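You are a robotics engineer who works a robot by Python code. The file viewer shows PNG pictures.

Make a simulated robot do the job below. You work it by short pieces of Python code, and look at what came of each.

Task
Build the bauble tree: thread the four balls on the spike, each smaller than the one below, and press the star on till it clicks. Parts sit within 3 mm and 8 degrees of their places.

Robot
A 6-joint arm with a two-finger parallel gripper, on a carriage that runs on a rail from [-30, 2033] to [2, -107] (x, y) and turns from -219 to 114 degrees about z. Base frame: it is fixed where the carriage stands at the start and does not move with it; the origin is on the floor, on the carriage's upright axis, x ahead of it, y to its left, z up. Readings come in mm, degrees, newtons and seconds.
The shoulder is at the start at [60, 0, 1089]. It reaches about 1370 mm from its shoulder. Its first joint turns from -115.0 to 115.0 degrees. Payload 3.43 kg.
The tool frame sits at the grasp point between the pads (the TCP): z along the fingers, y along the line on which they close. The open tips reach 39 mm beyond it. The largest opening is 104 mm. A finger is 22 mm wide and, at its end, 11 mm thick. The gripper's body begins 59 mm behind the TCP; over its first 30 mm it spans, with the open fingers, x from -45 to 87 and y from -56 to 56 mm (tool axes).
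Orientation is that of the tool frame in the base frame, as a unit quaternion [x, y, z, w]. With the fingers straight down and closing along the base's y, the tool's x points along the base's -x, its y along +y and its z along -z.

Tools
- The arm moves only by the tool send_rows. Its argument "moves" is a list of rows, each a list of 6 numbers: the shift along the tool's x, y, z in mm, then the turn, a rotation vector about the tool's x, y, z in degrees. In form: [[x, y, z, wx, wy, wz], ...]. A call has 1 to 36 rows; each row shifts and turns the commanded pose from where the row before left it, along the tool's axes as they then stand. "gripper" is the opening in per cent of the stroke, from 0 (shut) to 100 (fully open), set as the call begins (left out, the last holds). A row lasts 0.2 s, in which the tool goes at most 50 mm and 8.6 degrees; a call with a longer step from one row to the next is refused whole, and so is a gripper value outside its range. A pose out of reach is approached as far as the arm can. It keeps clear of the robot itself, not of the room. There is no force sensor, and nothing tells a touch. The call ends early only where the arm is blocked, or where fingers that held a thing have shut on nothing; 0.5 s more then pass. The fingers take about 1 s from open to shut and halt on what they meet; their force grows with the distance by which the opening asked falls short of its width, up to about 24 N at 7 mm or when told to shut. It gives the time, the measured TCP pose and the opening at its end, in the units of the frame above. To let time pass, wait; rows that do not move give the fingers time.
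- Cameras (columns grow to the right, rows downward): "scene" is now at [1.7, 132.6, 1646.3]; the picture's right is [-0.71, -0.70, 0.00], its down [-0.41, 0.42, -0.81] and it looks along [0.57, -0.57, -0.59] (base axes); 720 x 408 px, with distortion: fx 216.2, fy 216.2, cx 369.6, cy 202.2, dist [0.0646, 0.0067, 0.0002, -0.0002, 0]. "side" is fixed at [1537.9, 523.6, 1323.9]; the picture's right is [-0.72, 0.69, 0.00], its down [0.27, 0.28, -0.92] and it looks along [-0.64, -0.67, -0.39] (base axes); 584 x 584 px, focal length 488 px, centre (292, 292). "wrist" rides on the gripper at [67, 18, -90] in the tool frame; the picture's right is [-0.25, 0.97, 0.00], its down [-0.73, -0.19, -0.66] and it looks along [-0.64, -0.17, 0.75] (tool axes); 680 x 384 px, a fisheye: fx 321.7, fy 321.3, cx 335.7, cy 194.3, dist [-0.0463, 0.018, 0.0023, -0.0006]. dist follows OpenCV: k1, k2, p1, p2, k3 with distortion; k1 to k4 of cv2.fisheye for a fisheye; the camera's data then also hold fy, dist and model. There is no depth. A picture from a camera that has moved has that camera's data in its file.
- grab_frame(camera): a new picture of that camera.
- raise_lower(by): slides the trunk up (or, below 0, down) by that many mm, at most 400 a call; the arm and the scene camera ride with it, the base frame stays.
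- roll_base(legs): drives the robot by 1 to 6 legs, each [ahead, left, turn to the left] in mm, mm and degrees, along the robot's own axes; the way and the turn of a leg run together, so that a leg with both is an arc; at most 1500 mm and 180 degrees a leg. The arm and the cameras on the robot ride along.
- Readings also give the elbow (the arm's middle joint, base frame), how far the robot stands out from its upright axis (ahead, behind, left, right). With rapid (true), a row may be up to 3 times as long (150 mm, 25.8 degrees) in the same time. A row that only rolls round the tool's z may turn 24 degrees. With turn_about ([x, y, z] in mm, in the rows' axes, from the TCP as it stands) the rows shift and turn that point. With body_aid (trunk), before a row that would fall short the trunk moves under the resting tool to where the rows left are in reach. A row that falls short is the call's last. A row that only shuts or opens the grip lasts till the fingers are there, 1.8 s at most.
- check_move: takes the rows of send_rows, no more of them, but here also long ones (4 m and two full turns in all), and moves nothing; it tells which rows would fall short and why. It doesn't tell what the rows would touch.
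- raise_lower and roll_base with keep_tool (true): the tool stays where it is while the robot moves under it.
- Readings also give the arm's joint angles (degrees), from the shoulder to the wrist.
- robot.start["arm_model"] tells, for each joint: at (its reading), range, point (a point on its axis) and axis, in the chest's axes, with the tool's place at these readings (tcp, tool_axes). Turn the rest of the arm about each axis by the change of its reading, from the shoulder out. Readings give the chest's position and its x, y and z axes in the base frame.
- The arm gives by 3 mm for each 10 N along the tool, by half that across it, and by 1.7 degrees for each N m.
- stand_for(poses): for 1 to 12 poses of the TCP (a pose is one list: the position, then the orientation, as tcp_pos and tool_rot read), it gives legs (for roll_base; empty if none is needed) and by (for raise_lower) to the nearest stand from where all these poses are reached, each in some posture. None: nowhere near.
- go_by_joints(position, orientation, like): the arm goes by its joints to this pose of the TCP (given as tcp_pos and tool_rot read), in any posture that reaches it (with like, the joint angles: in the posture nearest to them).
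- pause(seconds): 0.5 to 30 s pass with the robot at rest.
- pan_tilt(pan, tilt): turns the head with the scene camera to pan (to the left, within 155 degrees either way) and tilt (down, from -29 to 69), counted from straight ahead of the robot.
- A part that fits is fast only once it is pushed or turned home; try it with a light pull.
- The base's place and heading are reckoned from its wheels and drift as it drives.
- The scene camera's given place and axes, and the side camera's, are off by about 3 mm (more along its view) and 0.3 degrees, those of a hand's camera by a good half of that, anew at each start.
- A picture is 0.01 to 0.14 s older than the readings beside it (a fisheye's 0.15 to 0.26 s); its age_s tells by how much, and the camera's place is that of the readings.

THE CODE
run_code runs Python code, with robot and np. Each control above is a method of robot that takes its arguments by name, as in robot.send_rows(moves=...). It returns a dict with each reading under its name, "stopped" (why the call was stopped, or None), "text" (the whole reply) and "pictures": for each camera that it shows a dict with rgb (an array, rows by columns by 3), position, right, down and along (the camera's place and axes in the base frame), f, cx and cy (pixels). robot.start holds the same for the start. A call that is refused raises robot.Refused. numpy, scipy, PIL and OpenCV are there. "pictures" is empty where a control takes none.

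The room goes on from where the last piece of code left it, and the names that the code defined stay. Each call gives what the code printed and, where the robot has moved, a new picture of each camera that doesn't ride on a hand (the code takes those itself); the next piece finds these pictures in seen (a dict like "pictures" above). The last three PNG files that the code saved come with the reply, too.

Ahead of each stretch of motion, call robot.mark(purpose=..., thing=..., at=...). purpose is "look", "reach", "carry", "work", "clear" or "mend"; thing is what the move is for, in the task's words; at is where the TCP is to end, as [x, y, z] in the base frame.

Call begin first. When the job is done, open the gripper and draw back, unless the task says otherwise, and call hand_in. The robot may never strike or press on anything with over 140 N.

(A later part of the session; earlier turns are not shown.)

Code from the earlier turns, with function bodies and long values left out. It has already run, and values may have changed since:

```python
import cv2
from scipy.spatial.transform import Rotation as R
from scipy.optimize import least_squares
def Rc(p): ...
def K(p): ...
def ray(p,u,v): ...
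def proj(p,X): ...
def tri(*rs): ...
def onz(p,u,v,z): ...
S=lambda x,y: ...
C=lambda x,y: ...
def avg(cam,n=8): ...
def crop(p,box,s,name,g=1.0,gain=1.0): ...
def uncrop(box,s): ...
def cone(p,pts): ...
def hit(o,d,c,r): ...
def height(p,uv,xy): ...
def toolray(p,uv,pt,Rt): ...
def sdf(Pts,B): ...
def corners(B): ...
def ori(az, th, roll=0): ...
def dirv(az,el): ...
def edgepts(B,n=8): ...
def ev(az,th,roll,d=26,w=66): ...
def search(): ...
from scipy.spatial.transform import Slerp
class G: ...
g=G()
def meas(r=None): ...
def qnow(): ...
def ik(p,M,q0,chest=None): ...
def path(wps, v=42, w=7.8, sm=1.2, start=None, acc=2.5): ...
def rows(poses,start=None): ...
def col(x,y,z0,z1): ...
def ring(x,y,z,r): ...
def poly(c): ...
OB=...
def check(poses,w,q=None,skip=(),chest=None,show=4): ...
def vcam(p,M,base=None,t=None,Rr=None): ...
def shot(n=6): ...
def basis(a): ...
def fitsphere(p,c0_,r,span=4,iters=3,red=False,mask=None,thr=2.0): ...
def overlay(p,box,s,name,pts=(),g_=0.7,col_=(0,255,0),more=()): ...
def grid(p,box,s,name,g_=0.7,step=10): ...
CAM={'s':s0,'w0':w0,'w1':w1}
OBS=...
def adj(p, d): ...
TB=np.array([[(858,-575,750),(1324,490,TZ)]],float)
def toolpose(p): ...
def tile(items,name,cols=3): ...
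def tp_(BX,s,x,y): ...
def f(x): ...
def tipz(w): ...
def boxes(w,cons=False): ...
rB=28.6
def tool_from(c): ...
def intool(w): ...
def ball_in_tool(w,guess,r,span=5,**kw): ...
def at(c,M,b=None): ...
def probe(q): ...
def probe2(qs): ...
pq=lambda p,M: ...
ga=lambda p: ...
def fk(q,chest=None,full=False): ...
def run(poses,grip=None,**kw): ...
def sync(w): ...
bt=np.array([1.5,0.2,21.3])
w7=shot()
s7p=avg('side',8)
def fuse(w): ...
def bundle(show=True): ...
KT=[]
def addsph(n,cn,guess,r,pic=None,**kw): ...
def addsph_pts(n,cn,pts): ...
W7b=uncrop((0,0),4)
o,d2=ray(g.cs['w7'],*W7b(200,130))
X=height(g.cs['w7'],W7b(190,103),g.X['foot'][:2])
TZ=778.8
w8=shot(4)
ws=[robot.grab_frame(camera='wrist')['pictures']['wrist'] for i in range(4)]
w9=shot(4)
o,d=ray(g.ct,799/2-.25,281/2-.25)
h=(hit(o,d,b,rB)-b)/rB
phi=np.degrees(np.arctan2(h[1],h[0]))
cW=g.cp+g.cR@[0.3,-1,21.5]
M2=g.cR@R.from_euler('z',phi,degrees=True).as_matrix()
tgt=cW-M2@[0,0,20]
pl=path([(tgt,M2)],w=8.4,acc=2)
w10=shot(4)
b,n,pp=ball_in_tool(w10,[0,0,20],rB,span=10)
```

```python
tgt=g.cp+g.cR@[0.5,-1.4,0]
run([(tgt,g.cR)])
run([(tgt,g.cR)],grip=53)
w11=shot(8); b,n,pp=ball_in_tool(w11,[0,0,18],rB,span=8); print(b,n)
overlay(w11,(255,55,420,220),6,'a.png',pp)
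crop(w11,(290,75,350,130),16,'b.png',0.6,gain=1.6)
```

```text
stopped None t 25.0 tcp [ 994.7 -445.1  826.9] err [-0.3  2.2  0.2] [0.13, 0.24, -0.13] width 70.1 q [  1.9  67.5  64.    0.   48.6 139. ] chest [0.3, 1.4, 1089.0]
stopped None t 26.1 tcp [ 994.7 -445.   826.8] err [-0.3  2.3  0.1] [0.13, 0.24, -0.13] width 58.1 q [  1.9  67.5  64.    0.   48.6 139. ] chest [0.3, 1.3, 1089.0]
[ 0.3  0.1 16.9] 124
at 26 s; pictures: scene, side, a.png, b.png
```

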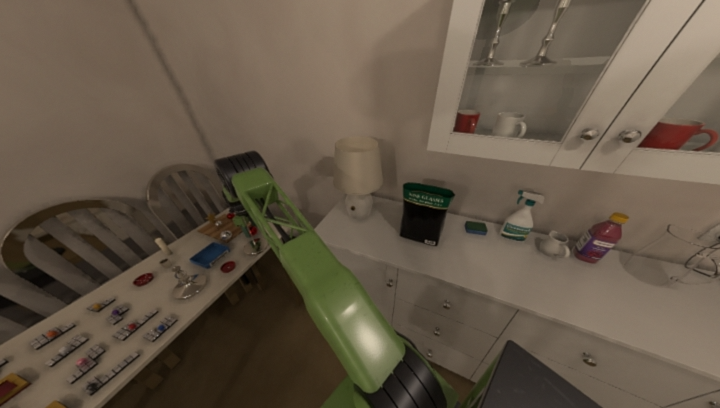

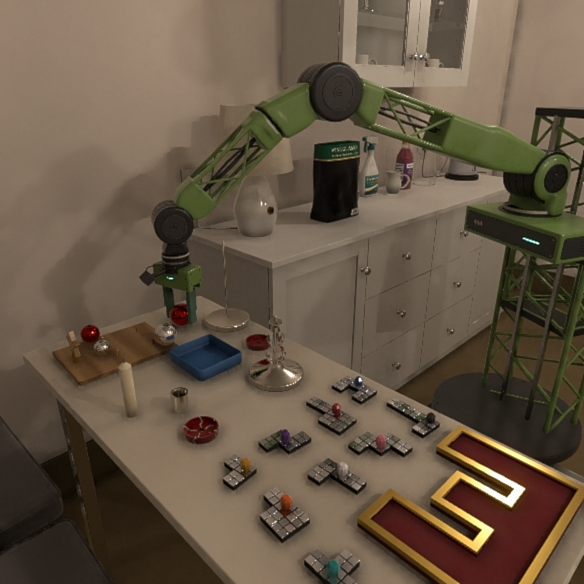

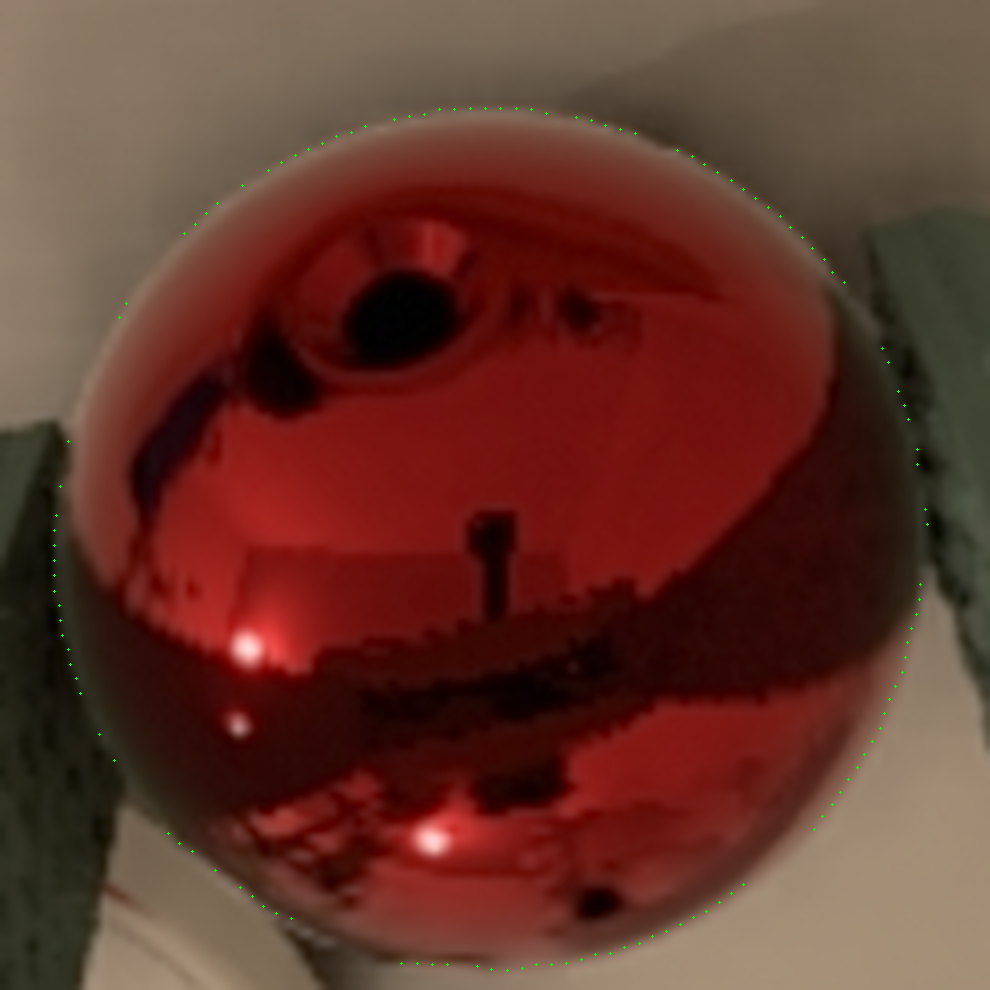

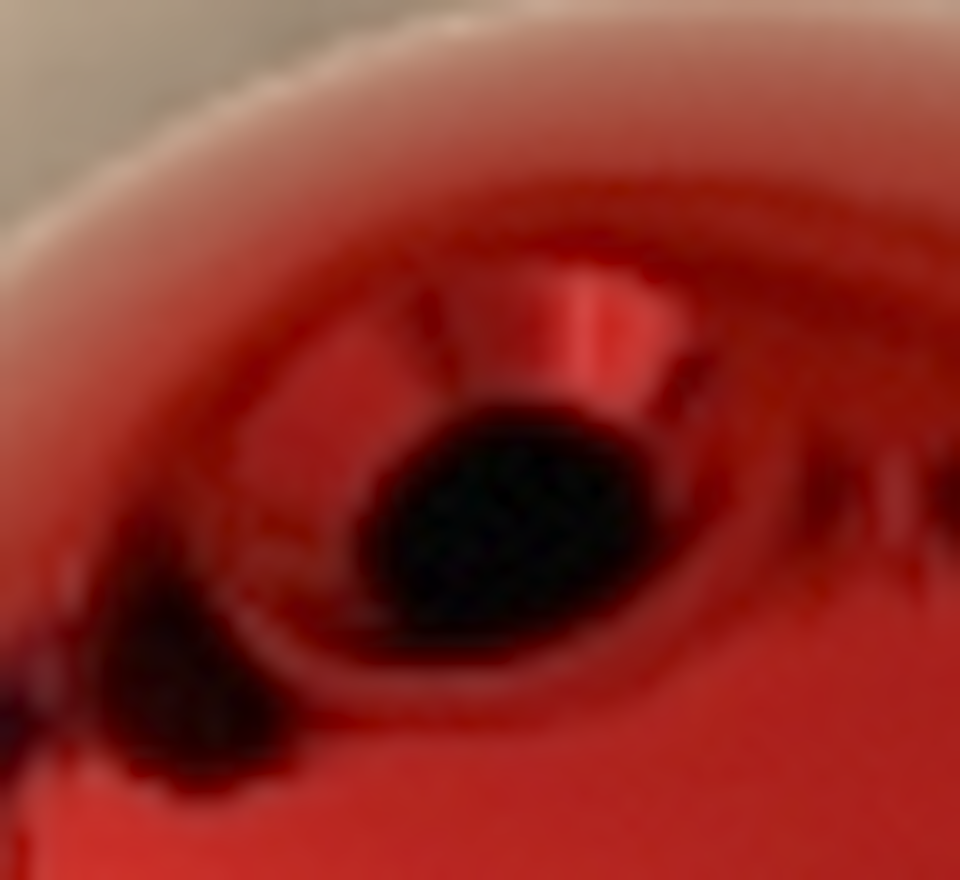

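```python
rB=28.95
def holeaxis(b,r,outer,inner,u0):
    def onpl(uv,u,h):
        o,d=ray(g.ct,*uv); t=((b+u*h-o)@u)/(d@u); return np.linalg.norm(o+d*t-b-u*h)
    e1,e2=np.array([0,1.,0]),np.cross([0,1.,0],u0)
    def U_(x): u=u0+x[0]*e1+x[1]*e2; return u/np.linalg.norm(u)
    def f(x):
        u=U_(x); h=np.sqrt(r*r-x[2]**2)
        return [onpl(q,u,h)-x[2] for q in outer]+[onpl(q,u,h-x[4])-x[3] for q in inner]+[(x[4]-2.5)*.02,(x[3]-3.3)*.02]
    s=least_squares(f,[0,0,5.4,3.2,2.5]); print('rim r, bore r, depth',s.x[2:].round(2).tolist(),'rms',s.fun.std().round(2)); return U_(s.x)
bt,n,pp=ball_in_tool(w11,[0,0,18],rB,span=6)
U=uncrop((290,75),16)
u=holeaxis(bt,rB,[U(*q) for q in [(560,260),(430,283),(300,365),(225,470),(222,570),(300,650),(440,668),(580,630),(690,535),(735,420),(690,310)]],[U(*q) for q in [(355,550),(385,470),(450,418),(530,400),(620,425),(662,490),(385,612)]],np.array([.89,0,-.46]))
print(bt,u.round(3).tolist(),np.degrees(np.arcsin(-u[2])),np.degrees(np.arcsin(u[1])))
def upright(u,az):
    # tool orientation that puts tool vector u straight up, fingers heading az
    f=np.array([0,0,1.])-u*u[2];f/=np.linalg.norm(f);A=np.stack([f,np.cross(u,f),u],1);F_=dirv(az,0)
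    return np.stack([F_,np.cross([0,0,1.],F_),[0,0,1.]],1)@A.T
tip=np.array([903.5,-380.3,991.7]); T1=upright(u,-8)
for back,up in [(0,15),(25,15),(35,15),(45,15),(35,25)]:
    p,M=at(tip+[0,0,rB+up]+dirv(-8,0)*back,T1); c=vcam(p,M); print(back,up,proj(c,tip),proj(c,tip-[0,0,200]),proj(c,p+M@bt))
for back,up in [(-25,15),(-10,15),(-15,25)]:
    p,M=at(tip+[0,0,rB+up]+dirv(-8,0)*back,T1); c=vcam(p,M); print(back,up,proj(c,tip),proj(c,tip-[0,0,200]),proj(c,p+M@bt))
for fw,rt,up in [(8,0,15),(10,10,15),(0,25,15),(0,0,25),(0,0,35),(6,0,22)]:
    p,M=at(tip+[0,0,rB+up]+dirv(-8,0)*fw+dirv(-98,0)*rt,T1); c=vcam(p,M); print(fw,rt,up,proj(c,tip),proj(c,tip-[0,0,200]))
```

```text
rim r, bore r, depth [5.33, 3.26, 2.35] rms 0.16
[-0.5 -0.  18.3] [0.881, 0.026, -0.472] 28.183031011593844 1.4809599036672136
0 15 [351.7 187.8] [378.7 251.6] [334.9 148.8]
25 15 [357.9 233.8] [381.7 273.4] [334.9 148.8]
35 15 [360.4 253.3] [382.9 282.2] [334.9 148.8]
45 15 [362.9 273.1] [384. 291.] [334.9 148.8]
35 25 [362.8 256.3] [383.4 282.8] [334.9 148.8]
-25 15 [346.  146.6] [375.6 230.2] [334.9 148.8]
-10 15 [349.4 170.6] [377.5 243. ] [334.9 148.8]
-15 25 [351.1 169.9] [377.5 240.5] [334.9 148.8]
8 0 15 [353.7 202. ] [379.7 258.5]
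10 10 15 [335.1 208.9] [371.  261.6]
0 25 15 [305.9 195.8] [356.7 254.9]
0 0 25 [354.5 194.2] [379.3 253. ]
0 0 35 [357. 200.] [379.8 254.4]
6 0 22 [355.1 202.6] [379.8 257.7]
at 26 s; pictures: none, as the robot has not moved
```

```python
sync(w11)
OB.update(spike=(col(*tip[:2],792,992),2.5),stand=(ring(*tip[:2],792,54),0))
cN=g.cp+g.cR@bt; Mm=Slerp([0,1],R.from_matrix([g.cR,T1]))
cA=tip+[0,0,rB+14]+dirv(-8,0)*30
pl=path([at(cN+[0,0,70],g.cR),at([988,-425,1010],ori(14,58,180)),at(cA+[22,-8,8],ori(0,36,180)),at(cA,T1)],v=38,w=6.5,sm=2)
check(pl,58,show=2)
robot.mark(purpose='carry',thing='largest ball',at=[float(x) for x in at(tip-[0,0,171],T1)[0]])
run(pl)
w12=shot(8); s12=avg('side',12); print(toolpose(w12)[0]-g.cp)
b,n,pp=ball_in_tool(w12,bt,rB); print(b,n)
overlay(w12,(240,60,440,300),5,'a.png',pp)
crop(s12,(170,170,290,290),9,'b.png',0.7)
crop(w12,(0,0,680,384),2,'c.png',0.7)
```

```text
0 [ 995.4 -444.9  833.8] [  2.   67.   64.1   0.2  48.9 138.8] 
2 [ 994.3 -443.7  888.4] [  2.3  63.3  66.    2.1  49.1 137.5] 
4 [ 989.1 -438.2  945.7] [  3.5  57.6  72.9  12.4  40.7 129.7] 
6 [ 982.1 -430.7  996.5] [  5.   52.5  80.7  32.2  31.5 112.9] 
8 [ 969.6 -418.8 1030.4] [ 5.8 48.5 89.2 63.3 24.4 86.2] 
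10 [ 950.9 -402.2 1045.3] [  5.6  45.9  98.6 108.5  23.8  47.1] 
12 [ 928.2 -387.5 1047.2] [  4.7  44.8 107.3 143.8  33.3  17.8] 
14 [ 917.5 -382.3 1043.8] [  4.1  44.9 110.6 153.8  39.1  10.3] 
n 15 max joint step 23.2 {'spike': (38, 4, 'hand'), 'stand': (25, 0, 'hand'), 'board': (49, 0, 'hand'), 'table': (24, 0)}
stopped None t 29.9 tcp [ 918.2 -382.8 1043.4] err [ 0.7 -0.5 -0.4] [-0.21, 0.21, -0.23] width 58.1 q [  4.   45.  110.5 154.2  38.8   9.9] chest [0.2, 1.4, 1089.0]
[ 2.5 -2.5 -0.5]
[-0.9 -0.2 18.2] 131
at 30 s; pictures: scene, side, a.png, b.png, c.png
```

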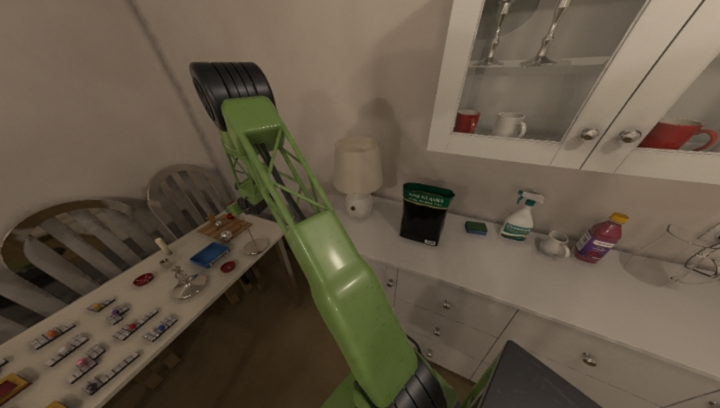

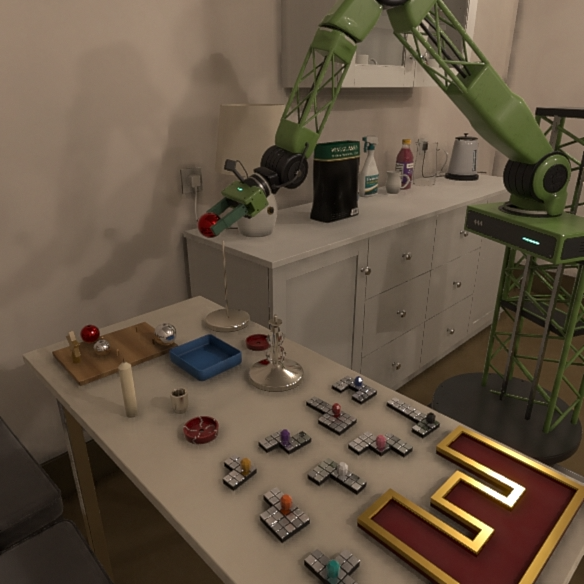

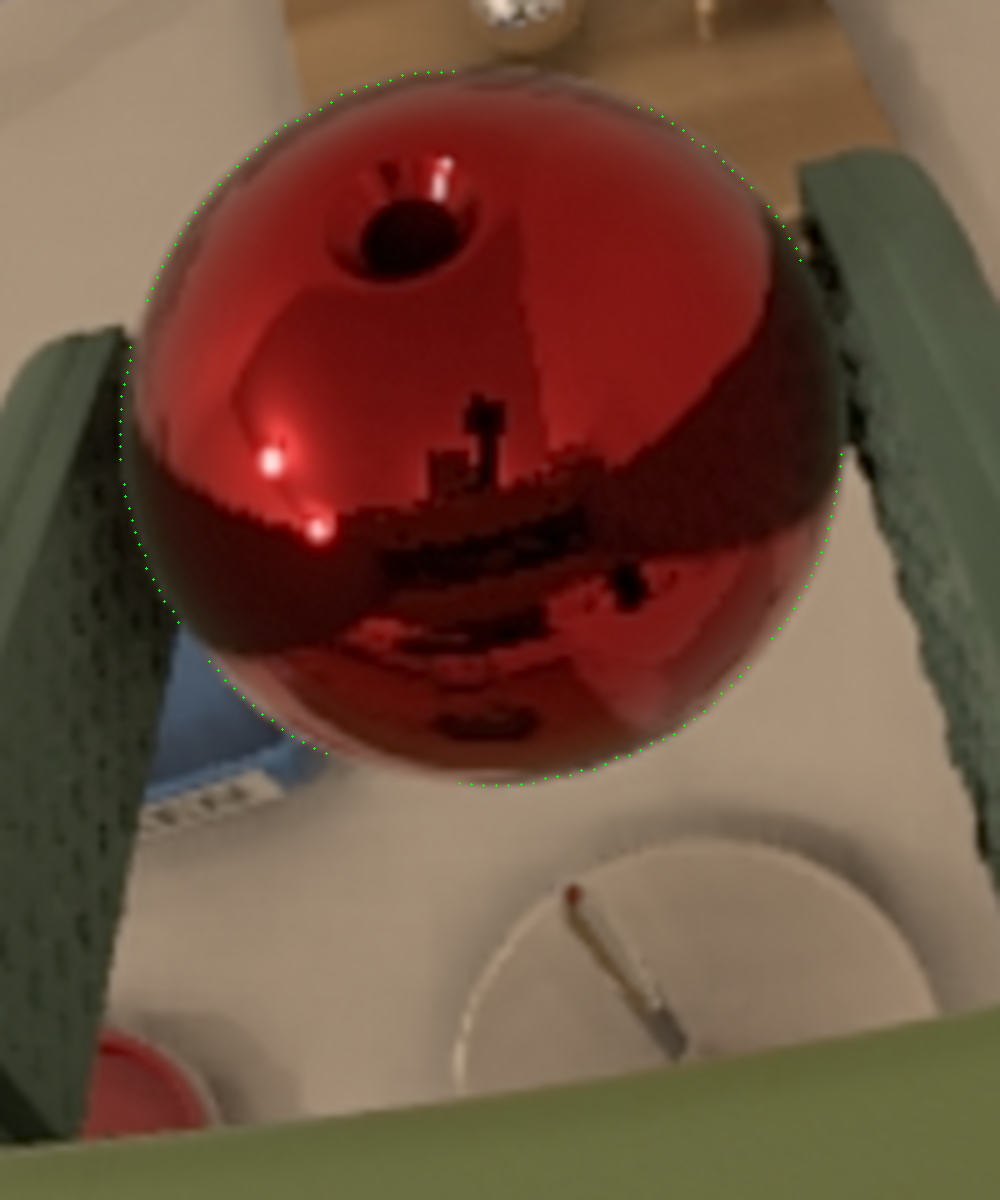

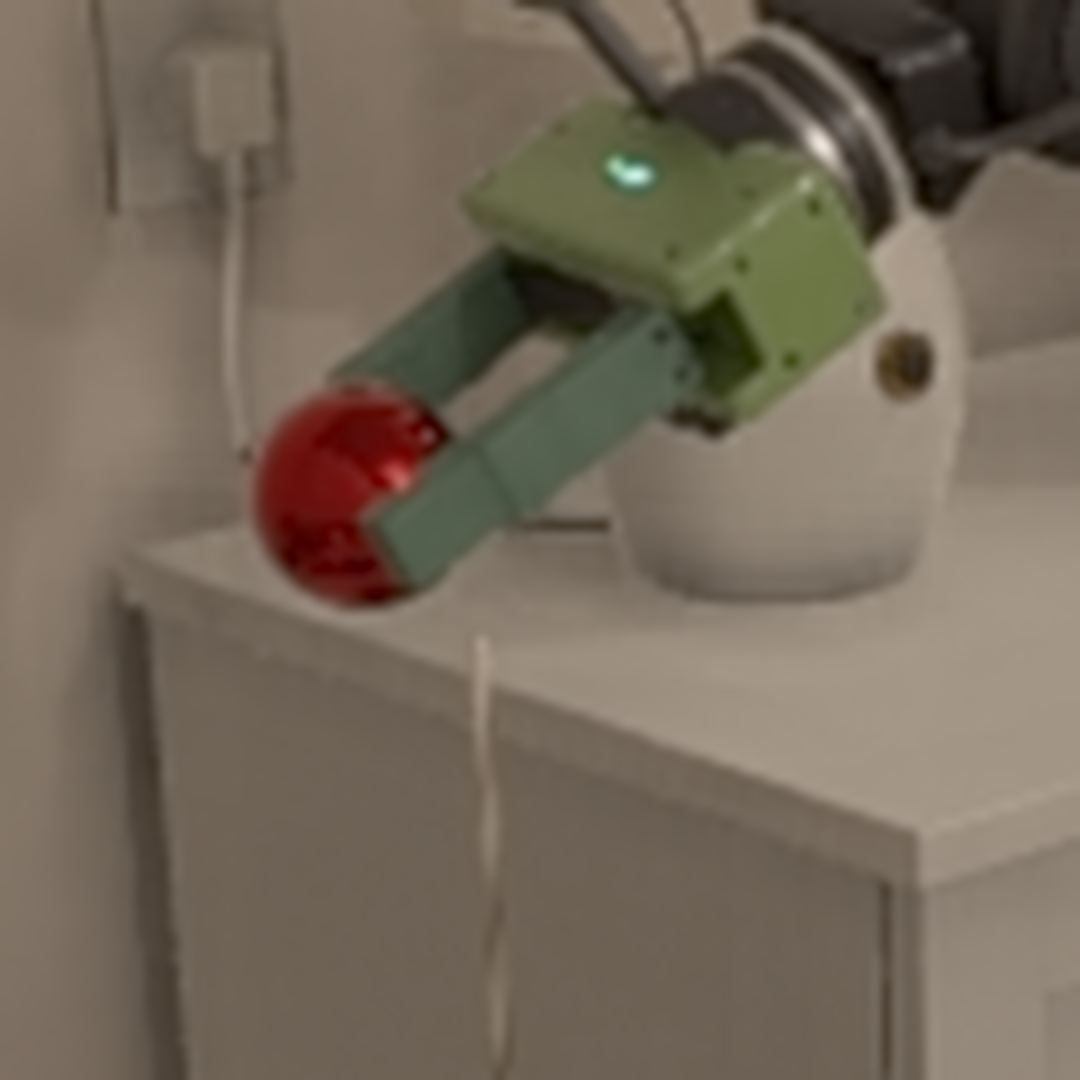

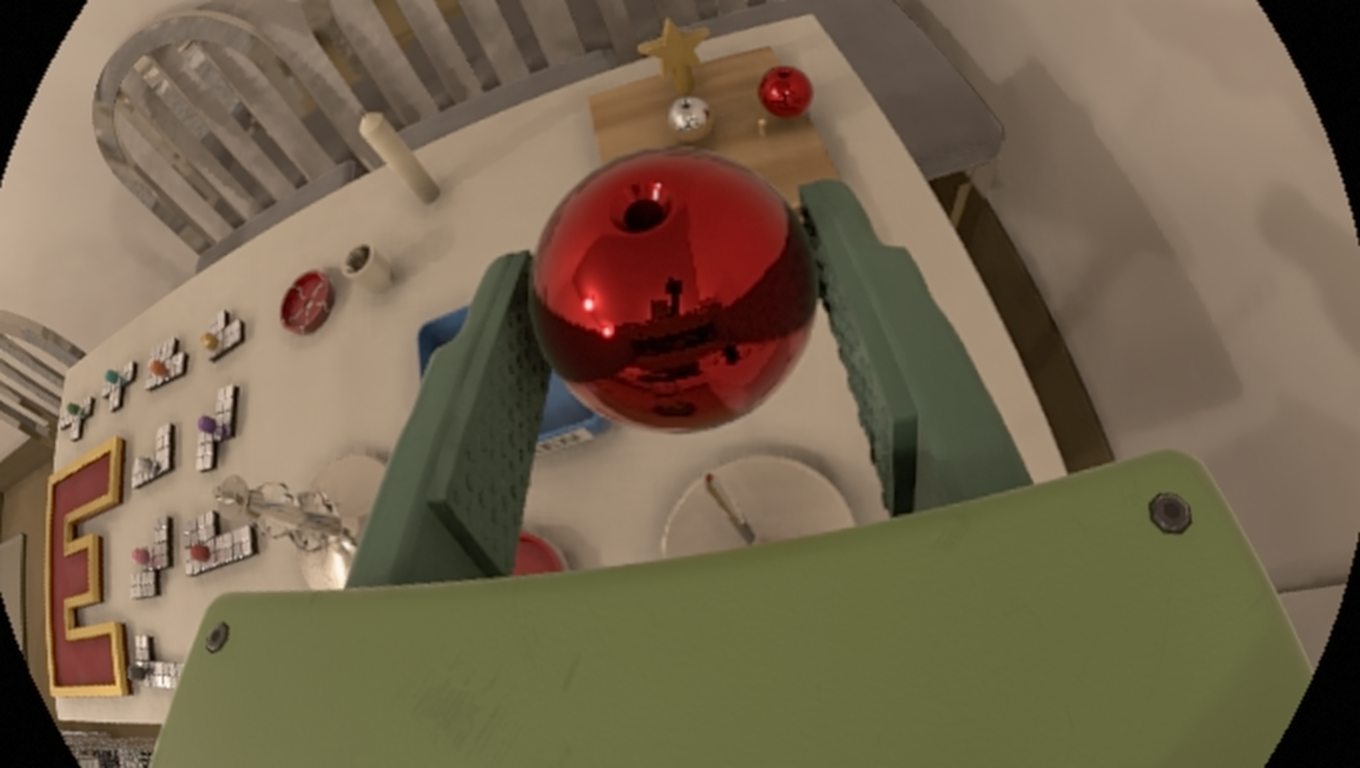

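```python
crop(w12,(335,225,395,280),16,'a.png',0.8,gain=1.3)
crop(w12,(285,0,425,80),8,'b.png',0.7)
crop(w12,(15,130,175,360),5,'c.png',0.8)
```

```text
at 30 s; pictures: a.png, b.png, c.png
```

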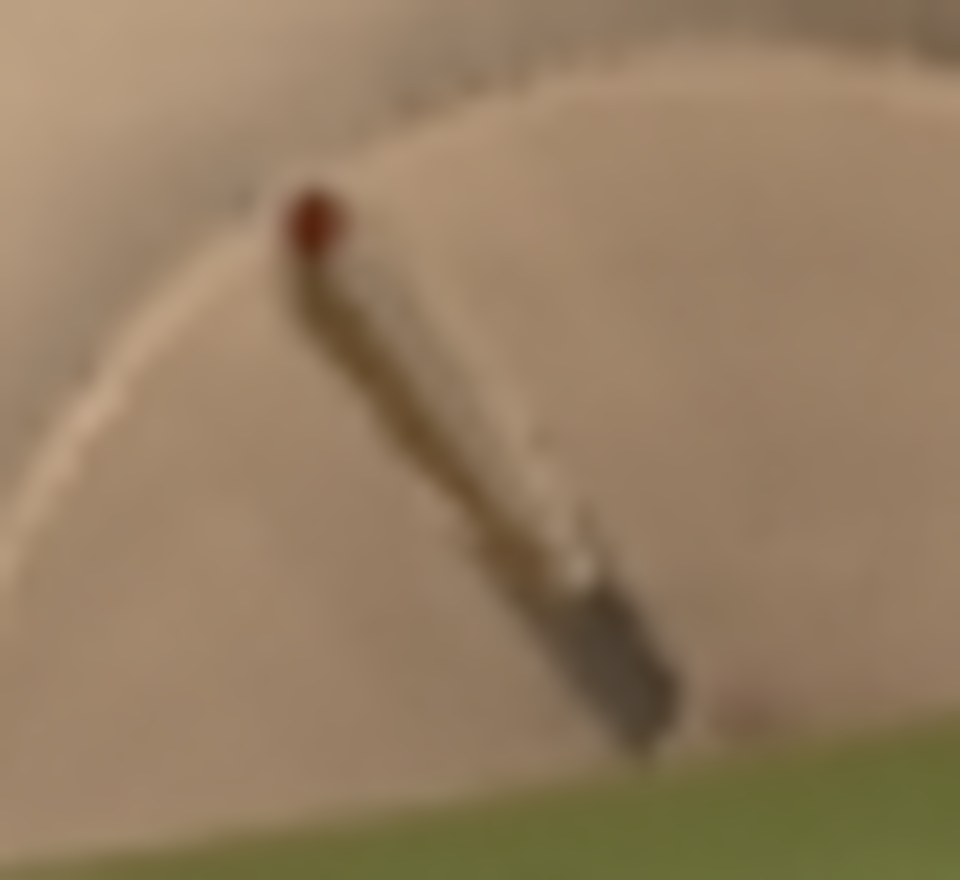

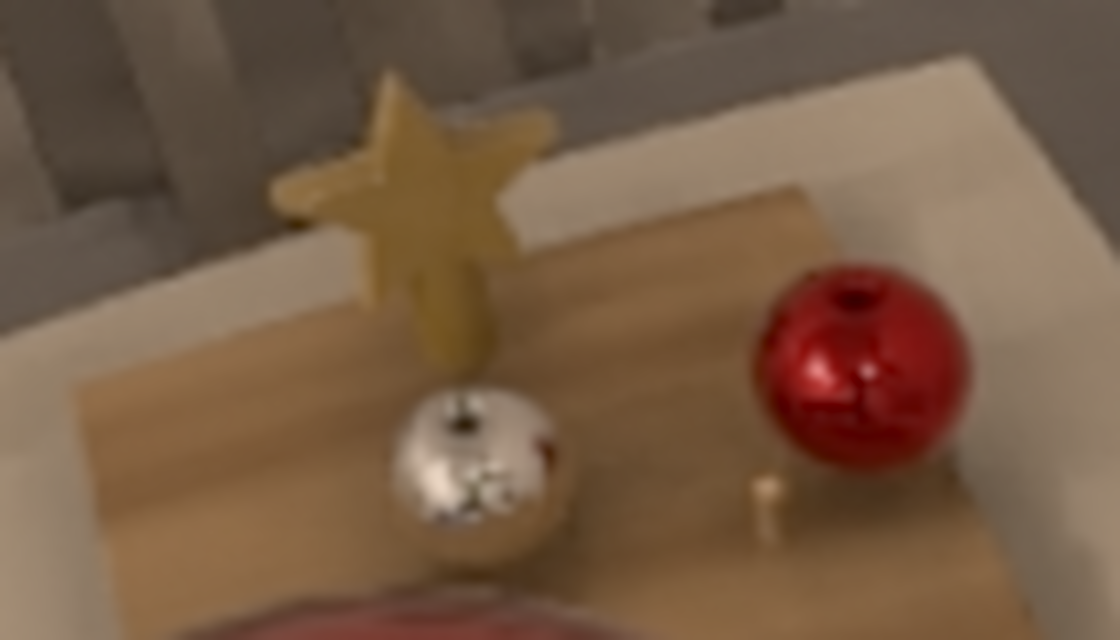

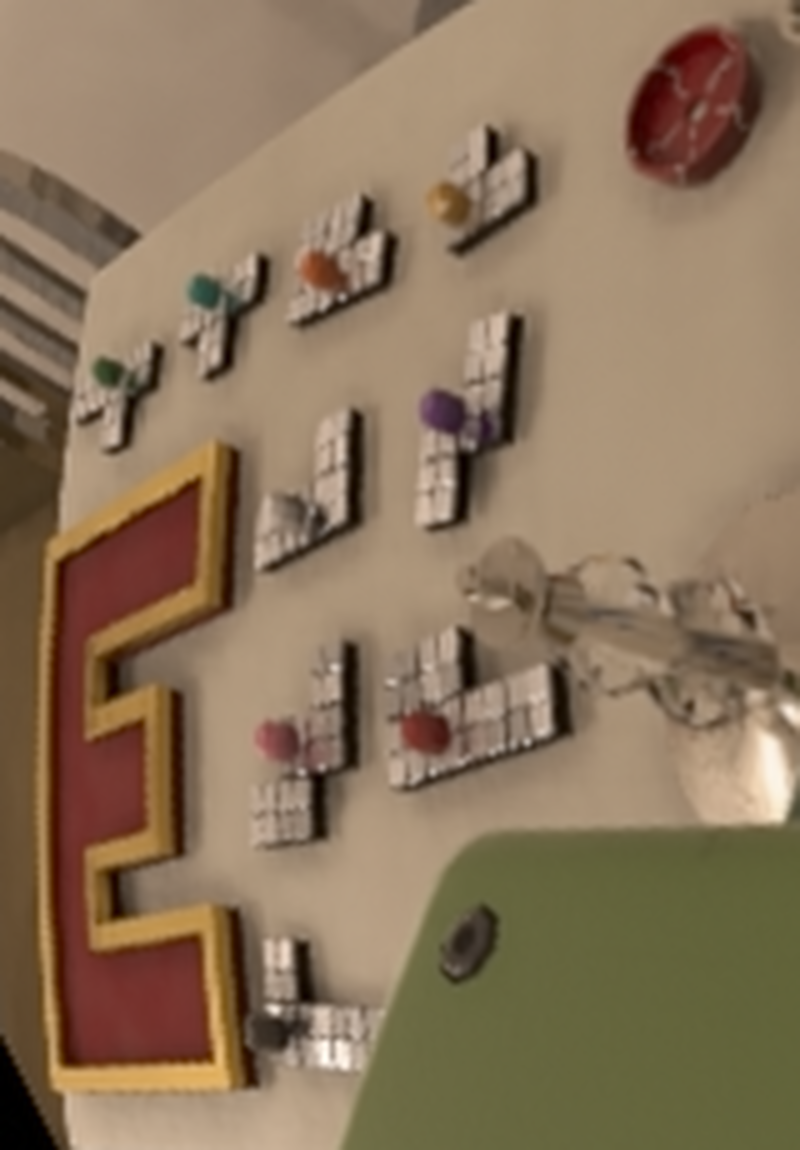

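```python
CAM['w12']=fuse(w12)
Ua=uncrop((335,225),16);Ub=uncrop((285,0),8);Uc=uncrop((15,130),5)
OBS['tip']['w12']=Ua(318,218); OBS['tip']['s']=uncrop((170,170),9)(481,634)
for n,q in dict(teal=(203,290),orange=(318,269),yellow=(447,203),purple=(440,410),pink=(276,740),red=(423,732),black=(266,1030),E1=(217,441),E5=(218,906),E6=(229,1090)).items(): OBS[n]['w12']=Uc(*q)
OBS['pinB']['w12']=Ub(768,488);OBS['boardc']['w12']=Ub(72,386)
addsph('R2','w12',g.X['R2'],20.7,span=3)
addsph_pts('S3','w12',[Ub(*q) for q in [(480,384),(550,412),(578,475),(550,540),(485,567),(415,535),(390,470),(415,410)]])
a,b_=toolpose(CAM['w12']); c=dict(g.cs['s'],f32=s12['f32']); d,ang,n,pp=fitsphere(c,a+b_@bt,rB,3); print(n,np.sin(ang)*np.linalg.norm(a+b_@bt-c['position']))
bt=(bt+b)/2
KT.append(('w12',proj(c,c['position']+d*100),bt.copy()))
bundle(['tip','foot','R2','S3','S1','big','boardc','corner'])
p,M=tool_from(g.cs['w12']); print('tool',p,p-g.cp,R.from_matrix(M@g.cR.T).as_rotvec(degrees=True).round(2).tolist())
print('ball-tip',p+M@bt-g.X['tip'],'side resid',proj(g.cs['s'],p+M@bt)-KT[-1][1],'axis',(M@u).round(3).tolist())
overlay(s12,(185,200,245,260),14,'a.png',pp)
```

```text
144 27.753154313158205
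side [-4.23, 0.89, -1.29, -0.02, 0.06, 0.0] wrist [-0.77, 2.21, -1.08, 0.01, 0.1, 0.07] rms 0.68 in tool [ 66.6  17.  -92.3] base [0.19, 1.0, -0.05] {'big': 28.59, 'R2': 21.3, 'S3': 17.42, 'S1': 25.14}
per-view {'w5': [0.39, 0.77, -0.38, -0.03, -0.07, 0.05], 'w6': [-0.28, 0.27, -0.6, 0.01, -0.1, 0.03], 'w7': [-0.06, -0.6, 0.31, 0.05, -0.03, -0.02], 'w12': [-0.3, 0.9, -0.3, -0.02, -0.14, -0.26]}
tip [ 904.5 -378.8  993.7] {'s': [-0.1, 0.0], 'w0': [0.2, 0.2], 'w12': [0.0, 0.1]}
foot [ 903.4 -377.3  794.3] {'s': [0.2, 0.1], 'w0': [-0.1, 0.1]}
R2 [1199.8 -493.3  813.7] {'s': [-0.1, -0.4], 'w7': [-0.1, -0.1], 'w12': [-0.2, -0.1]}
S3 [1204.4 -421.2  808.6] {'s': [0.4, 0.1], 'w7': [-0.2, 0.1], 'w12': [-0.4, -0.4]}
S1 [1082.1 -368.2  816.9] {'s': [-0.0, -0.2], 'w7': [-0.0, -0.0]}
big [1305.4 -194.2  808. ] {'s': [0.0, -0.2], 'w1': [0.1, -0.2], 'w2': [-0.0, -0.2], 'w3': [-0.0, 0.2]}
boardc [1284.1 -351.1  792. ] {'s': [-0.6, -0.6], 'w2': [-0.2, 0.1], 'w12': [0.0, 0.3]}
corner [ 859.2 -571.6  781.4] {'s': [-0.1, -0.1], 'w0': [-0.3, 0.0], 'w7': [0.0, -0.1]}
tool [ 918.3 -382.9 1043.4] [ 0.8 -0.6 -0.4] [-0.17, 0.18, 0.13]
ball-tip [29.5 -6.2 40.4] side resid [-0.5 -0.1] axis [0.003, 0.003, 1.0]
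at 30 s; pictures: a.png
```

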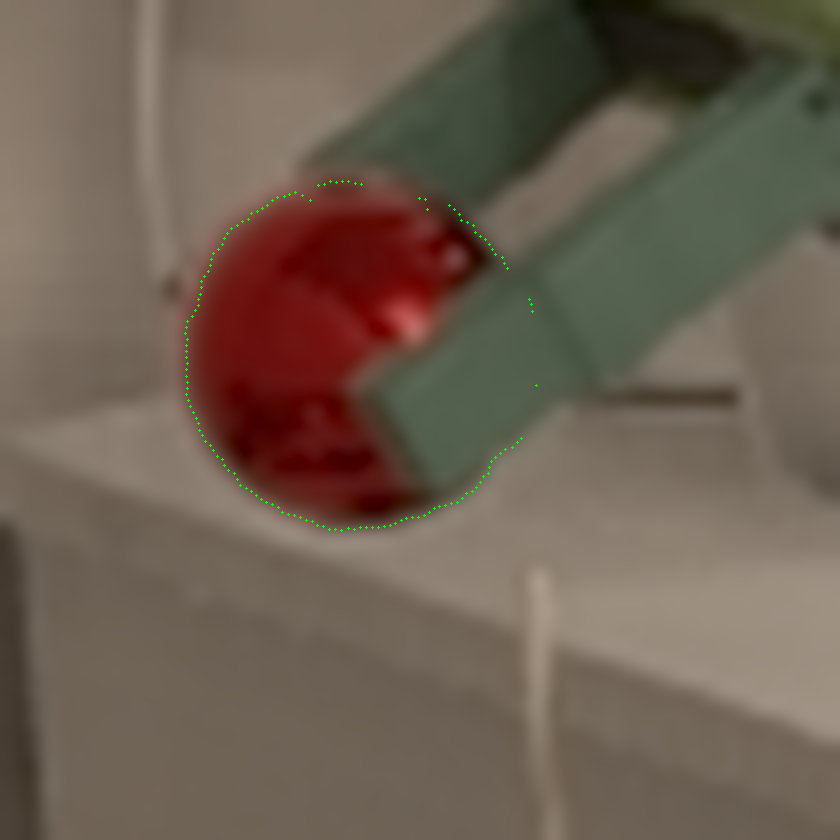

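```python
g.cp,g.cR=tool_from(g.cs['w12']); tip=g.X['tip'].copy(); tip[0]+=0.3
T1=upright(u,-8)
pl=path([at(tip+[4,-1,rB+8],T1),at(tip+[0,0,rB+3],T1)],v=12)
run(pl)
w13=shot(8); s13=avg('side',12); print(toolpose(w13)[0]-g.cp)
def locate(w,ref,pts,extra=()):
    # camera pose of picture w from points (3D) tracked out of an adjusted picture ref
    c=adj(fuse(w),g.dw); X=np.array(pts,float); a=proj(ref,X).astype(np.float32); b0=proj(c,X).astype(np.float32)
    b,ok,err=cv2.calcOpticalFlowPyrLK(ga(ref),ga(w),a,b0.copy(),winSize=(13,13),maxLevel=1,flags=cv2.OPTFLOW_USE_INITIAL_FLOW)
    k=(ok.ravel()>0)&(np.linalg.norm(b-b0,axis=1)<7)&(b0.min(1)>3)
    s=least_squares(lambda x:np.r_[x/[1,1,1,.15,.15,.15],((proj(adj(c,x),X[k])-b[k])/.4).ravel()],np.zeros(6),loss='soft_l1')
    print('locate',int(k.sum()),s.x.round(2).tolist(),'rms px',(s.fun[6:].std()*.4).round(2)); return adj(c,s.x)
KP=[g.X[n] for n in('teal','orange','yellow','purple','pink','red','black','E1','E5','E6','pinB','boardc','R2','S3','cup','shoulder')]+[onz(g.cs['w12'],153.5,151.5,786)]
c13=locate(w13,g.cs['w12'],KP); p,M=tool_from(c13); print('ball-tip',p+M@bt-tip)
SP=col(*tip[:2],794,tip[2])
overlay(w13,(240,60,440,300),5,'a.png',proj(c13,SP),more=[(proj(c13,ring(*tip[:2],793,54)),(0,0,255))])
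overlay(s13,(195,205,255,265),15,'b.png',proj(g.cs['s'],col(*tip[:2],900,1060)))
overlay(w12,(240,60,440,300),5,'c.png',proj(g.cs['w12'],SP),more=[(proj(g.cs['w12'],ring(*tip[:2],793,54)),(0,0,255))])
```

```text
stopped None t 31.3 tcp [ 886.8 -375.6 1034. ] err [-2.3  1.1 -0.9] [0.03, -0.16, -0.2] width 58.1 q [  4.6  44.5 114.9 155.3  42.8   8. ] chest [0.2, 1.3, 1089.0]
[-0.4  1.6 -0.8]
locate 17 [-1.87, -0.69, 1.3, 0.15, 0.06, 0.09] rms px 0.22
ball-tip [ 0.5  2.7 30.7]
at 31 s; pictures: scene, side, a.png, b.png, c.png
```

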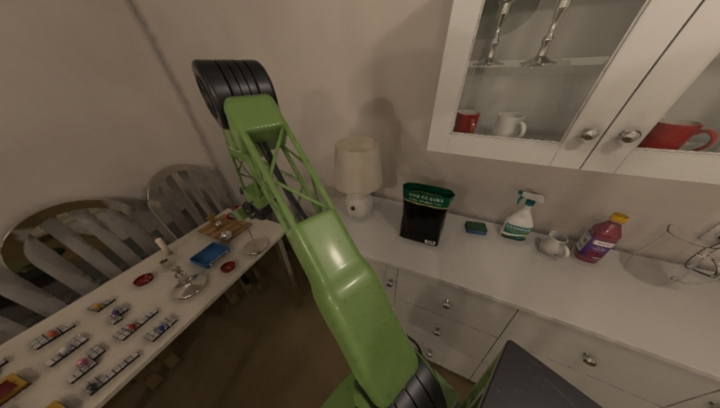

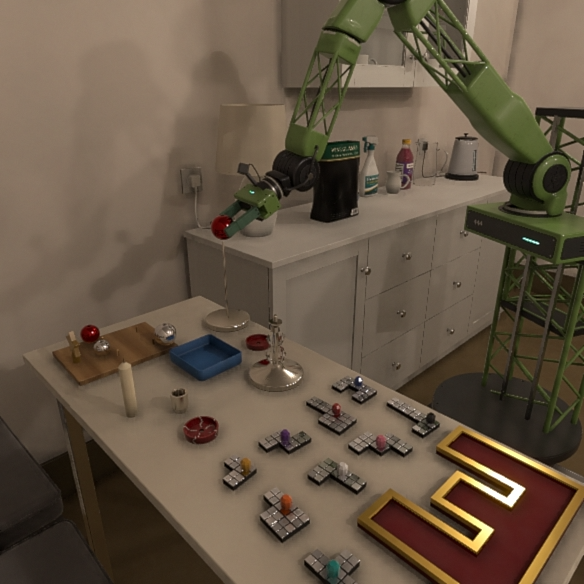

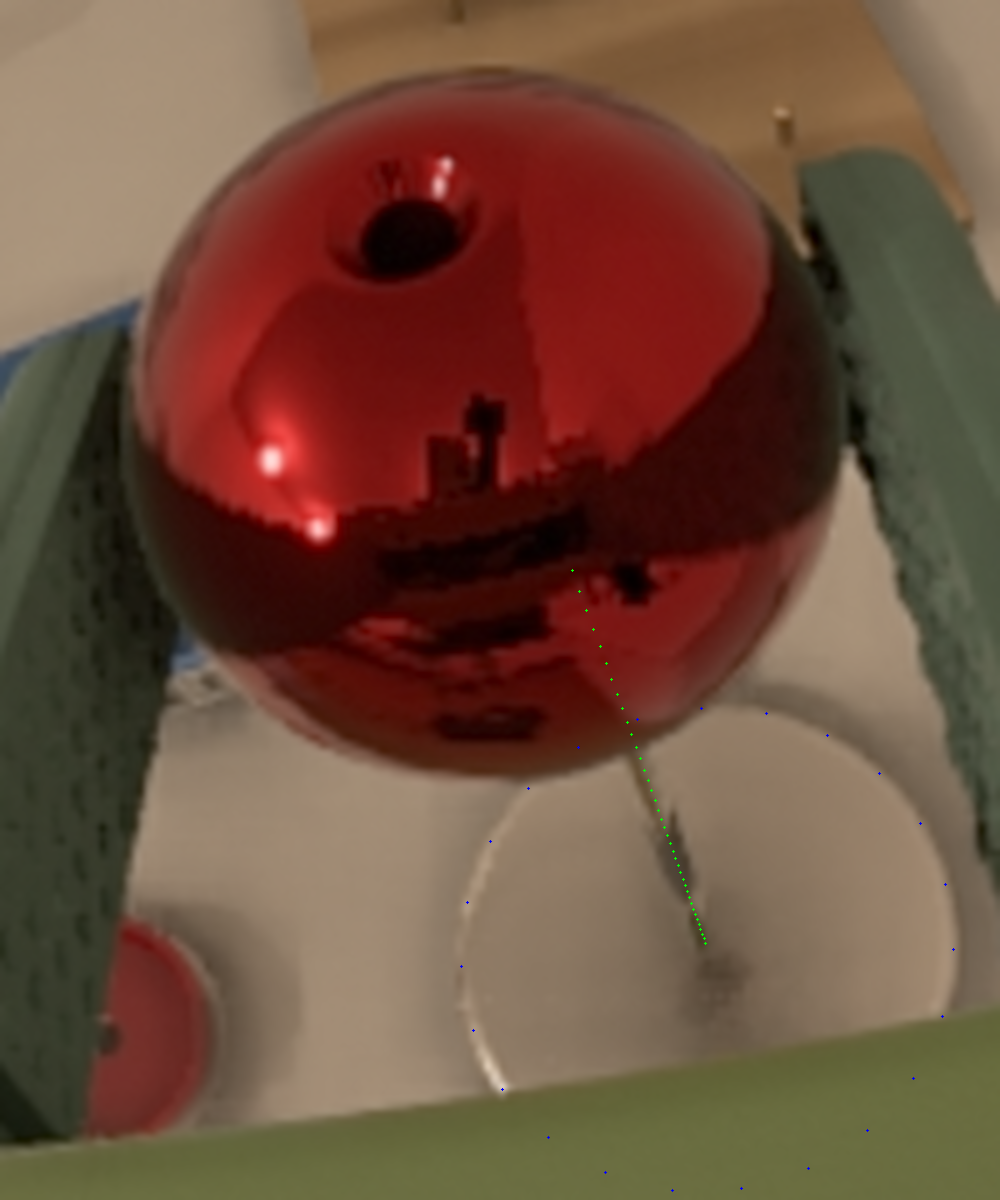

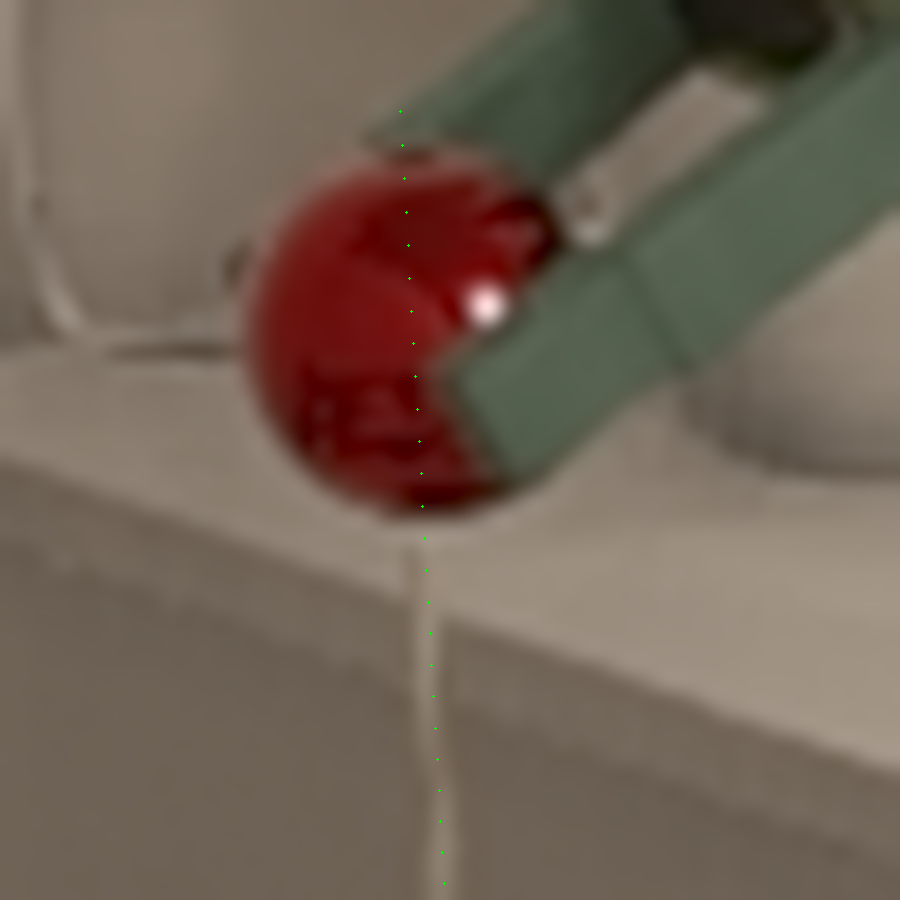

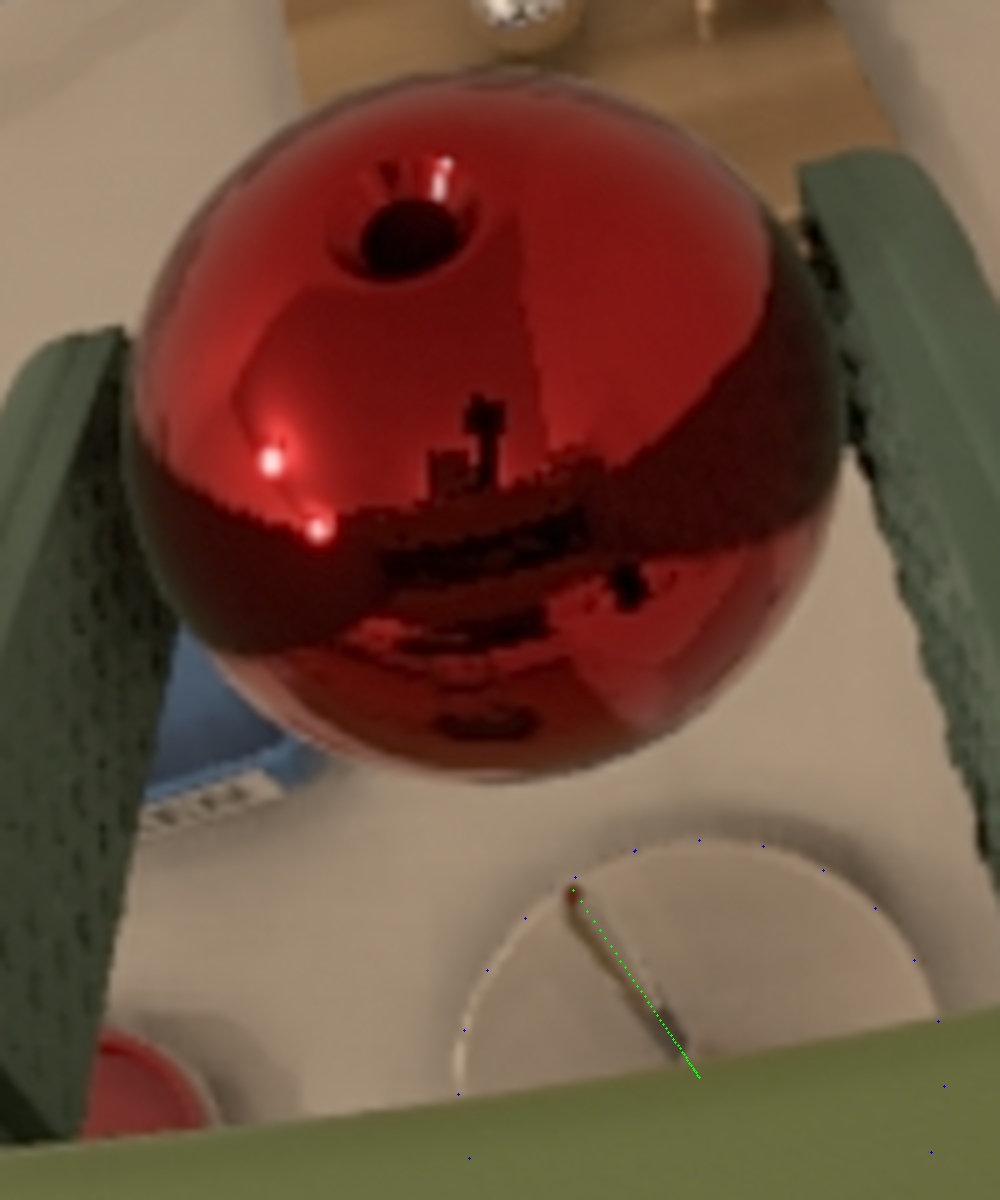

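```python
g.cp,g.cR=p,M
robot.mark(purpose='work',thing='largest ball (thread it on the spike)',at=[float(x) for x in at(tip-[0,0,171],T1)[0]])
run(path([at(tip+[0,0.2,rB-1.5],T1)],v=5))
w14=shot(8); s14=avg('side',8)
c14=locate(w14,g.cs['w12'],KP); p,M=tool_from(c14); print('ball-tip',p+M@bt-tip,(M@u).round(3).tolist())
overlay(w14,(240,60,440,300),4,'a.png',proj(c14,SP),more=[(proj(c14,ring(*tip[:2],793,54)),(0,0,255))])
overlay(s14,(195,205,255,265),12,'b.png',proj(g.cs['s'],col(*tip[:2],900,1060)))
```

```text
stopped None t 31.9 tcp [ 886.7 -378.3 1031.5] err [-2.4 -1.8  1.1] [0.07, -0.16, -0.05] width 58.1 q [  4.7  44.7 114.7 155.1  42.9   8.1] chest [0.4, 1.2, 1088.9]
locate 17 [-2.33, -0.3, 0.15, 0.12, 0.03, 0.13] rms px 0.29
ball-tip [-0.2  1.  29.4] [-0.004, -0.002, 1.0]
at 32 s; pictures: scene, side, a.png, b.png
```

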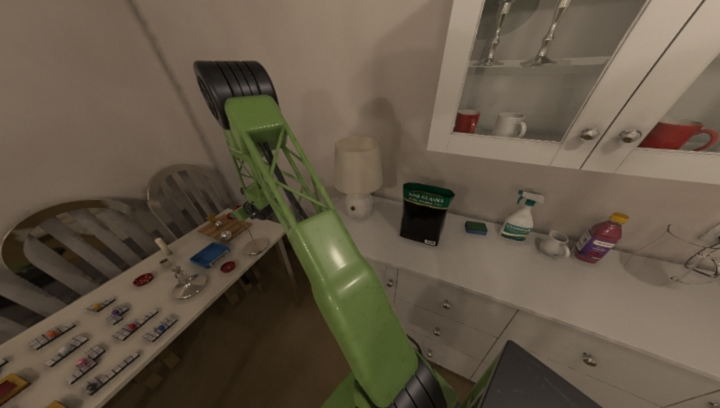

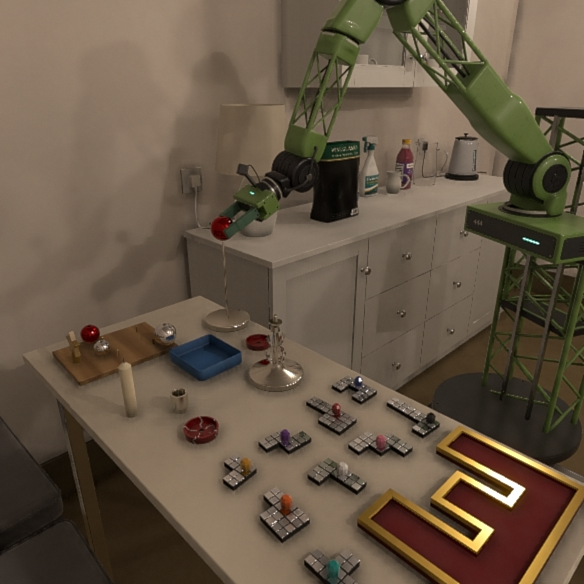

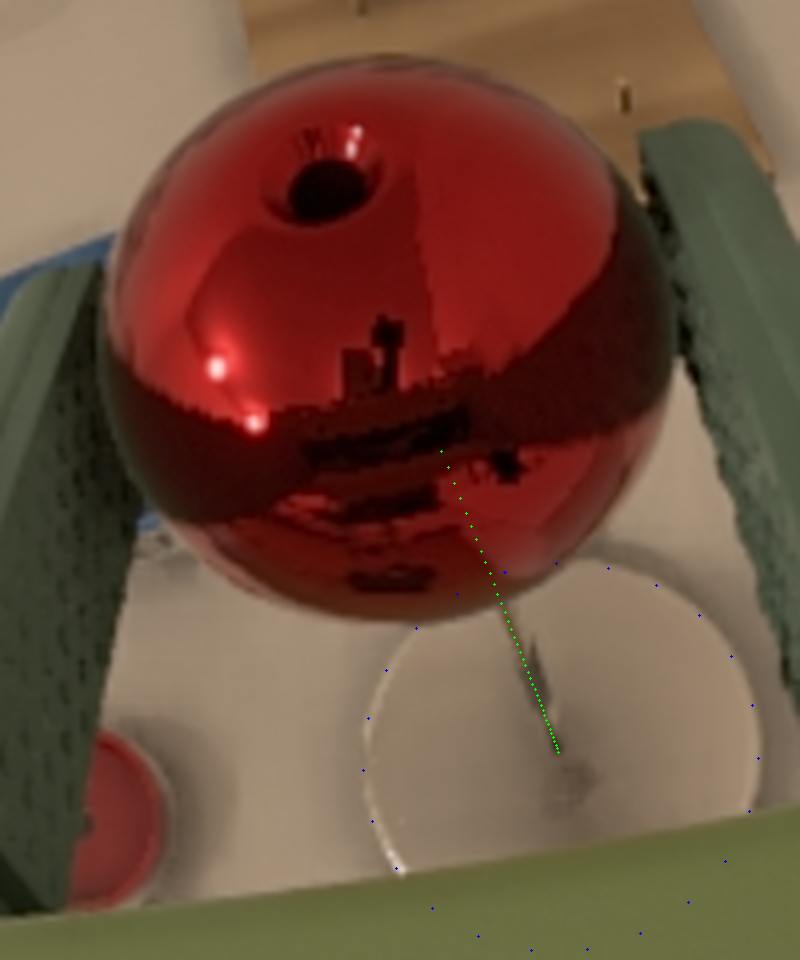

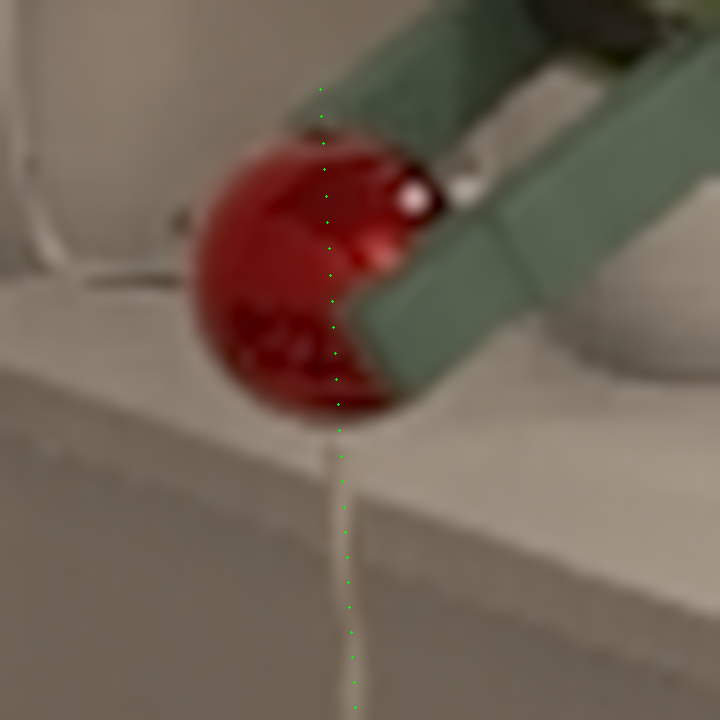

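```python
g.cp,g.cR=p,M
run(path([(g.cp+[0.1,-0.6,-4],g.cR),(g.cp+[0.1,-0.7,-18],g.cR)],v=5))
w15=shot(6); s15=avg('side',6)
c15=locate(w15,c14,KP); p,M=tool_from(c15); print('ball-tip',p+M@bt-tip,(M@u).round(3).tolist(),ball_in_tool(w15,bt,rB)[0],bt)
overlay(w15,(240,60,440,300),4,'a.png',proj(c15,SP),more=[(proj(c15,ring(*tip[:2],793,54)),(0,0,255))])
overlay(s15,(185,205,275,340),7,'b.png',proj(g.cs['s'],col(*tip[:2],900,1060)))
```

```text
stopped None t 33.4 tcp [ 887.4 -378.2 1015. ] err [-1.6 -1.8  0.7] [-0.08, -0.06, -0.01] width 58.1 q [  4.8  46.1 114.9 155.7  44.3   7.2] chest [0.3, 1.3, 1089.0]
locate 17 [-0.51, -0.65, 0.43, 0.03, -0.03, 0.08] rms px 0.21
ball-tip [-0.5 -1.  11.8] [-0.005, -0.002, 1.0] [-0.7 -0.2 17.9] [-0.7 -0.1 18.3]
at 33 s; pictures: scene, side, a.png, b.png
```

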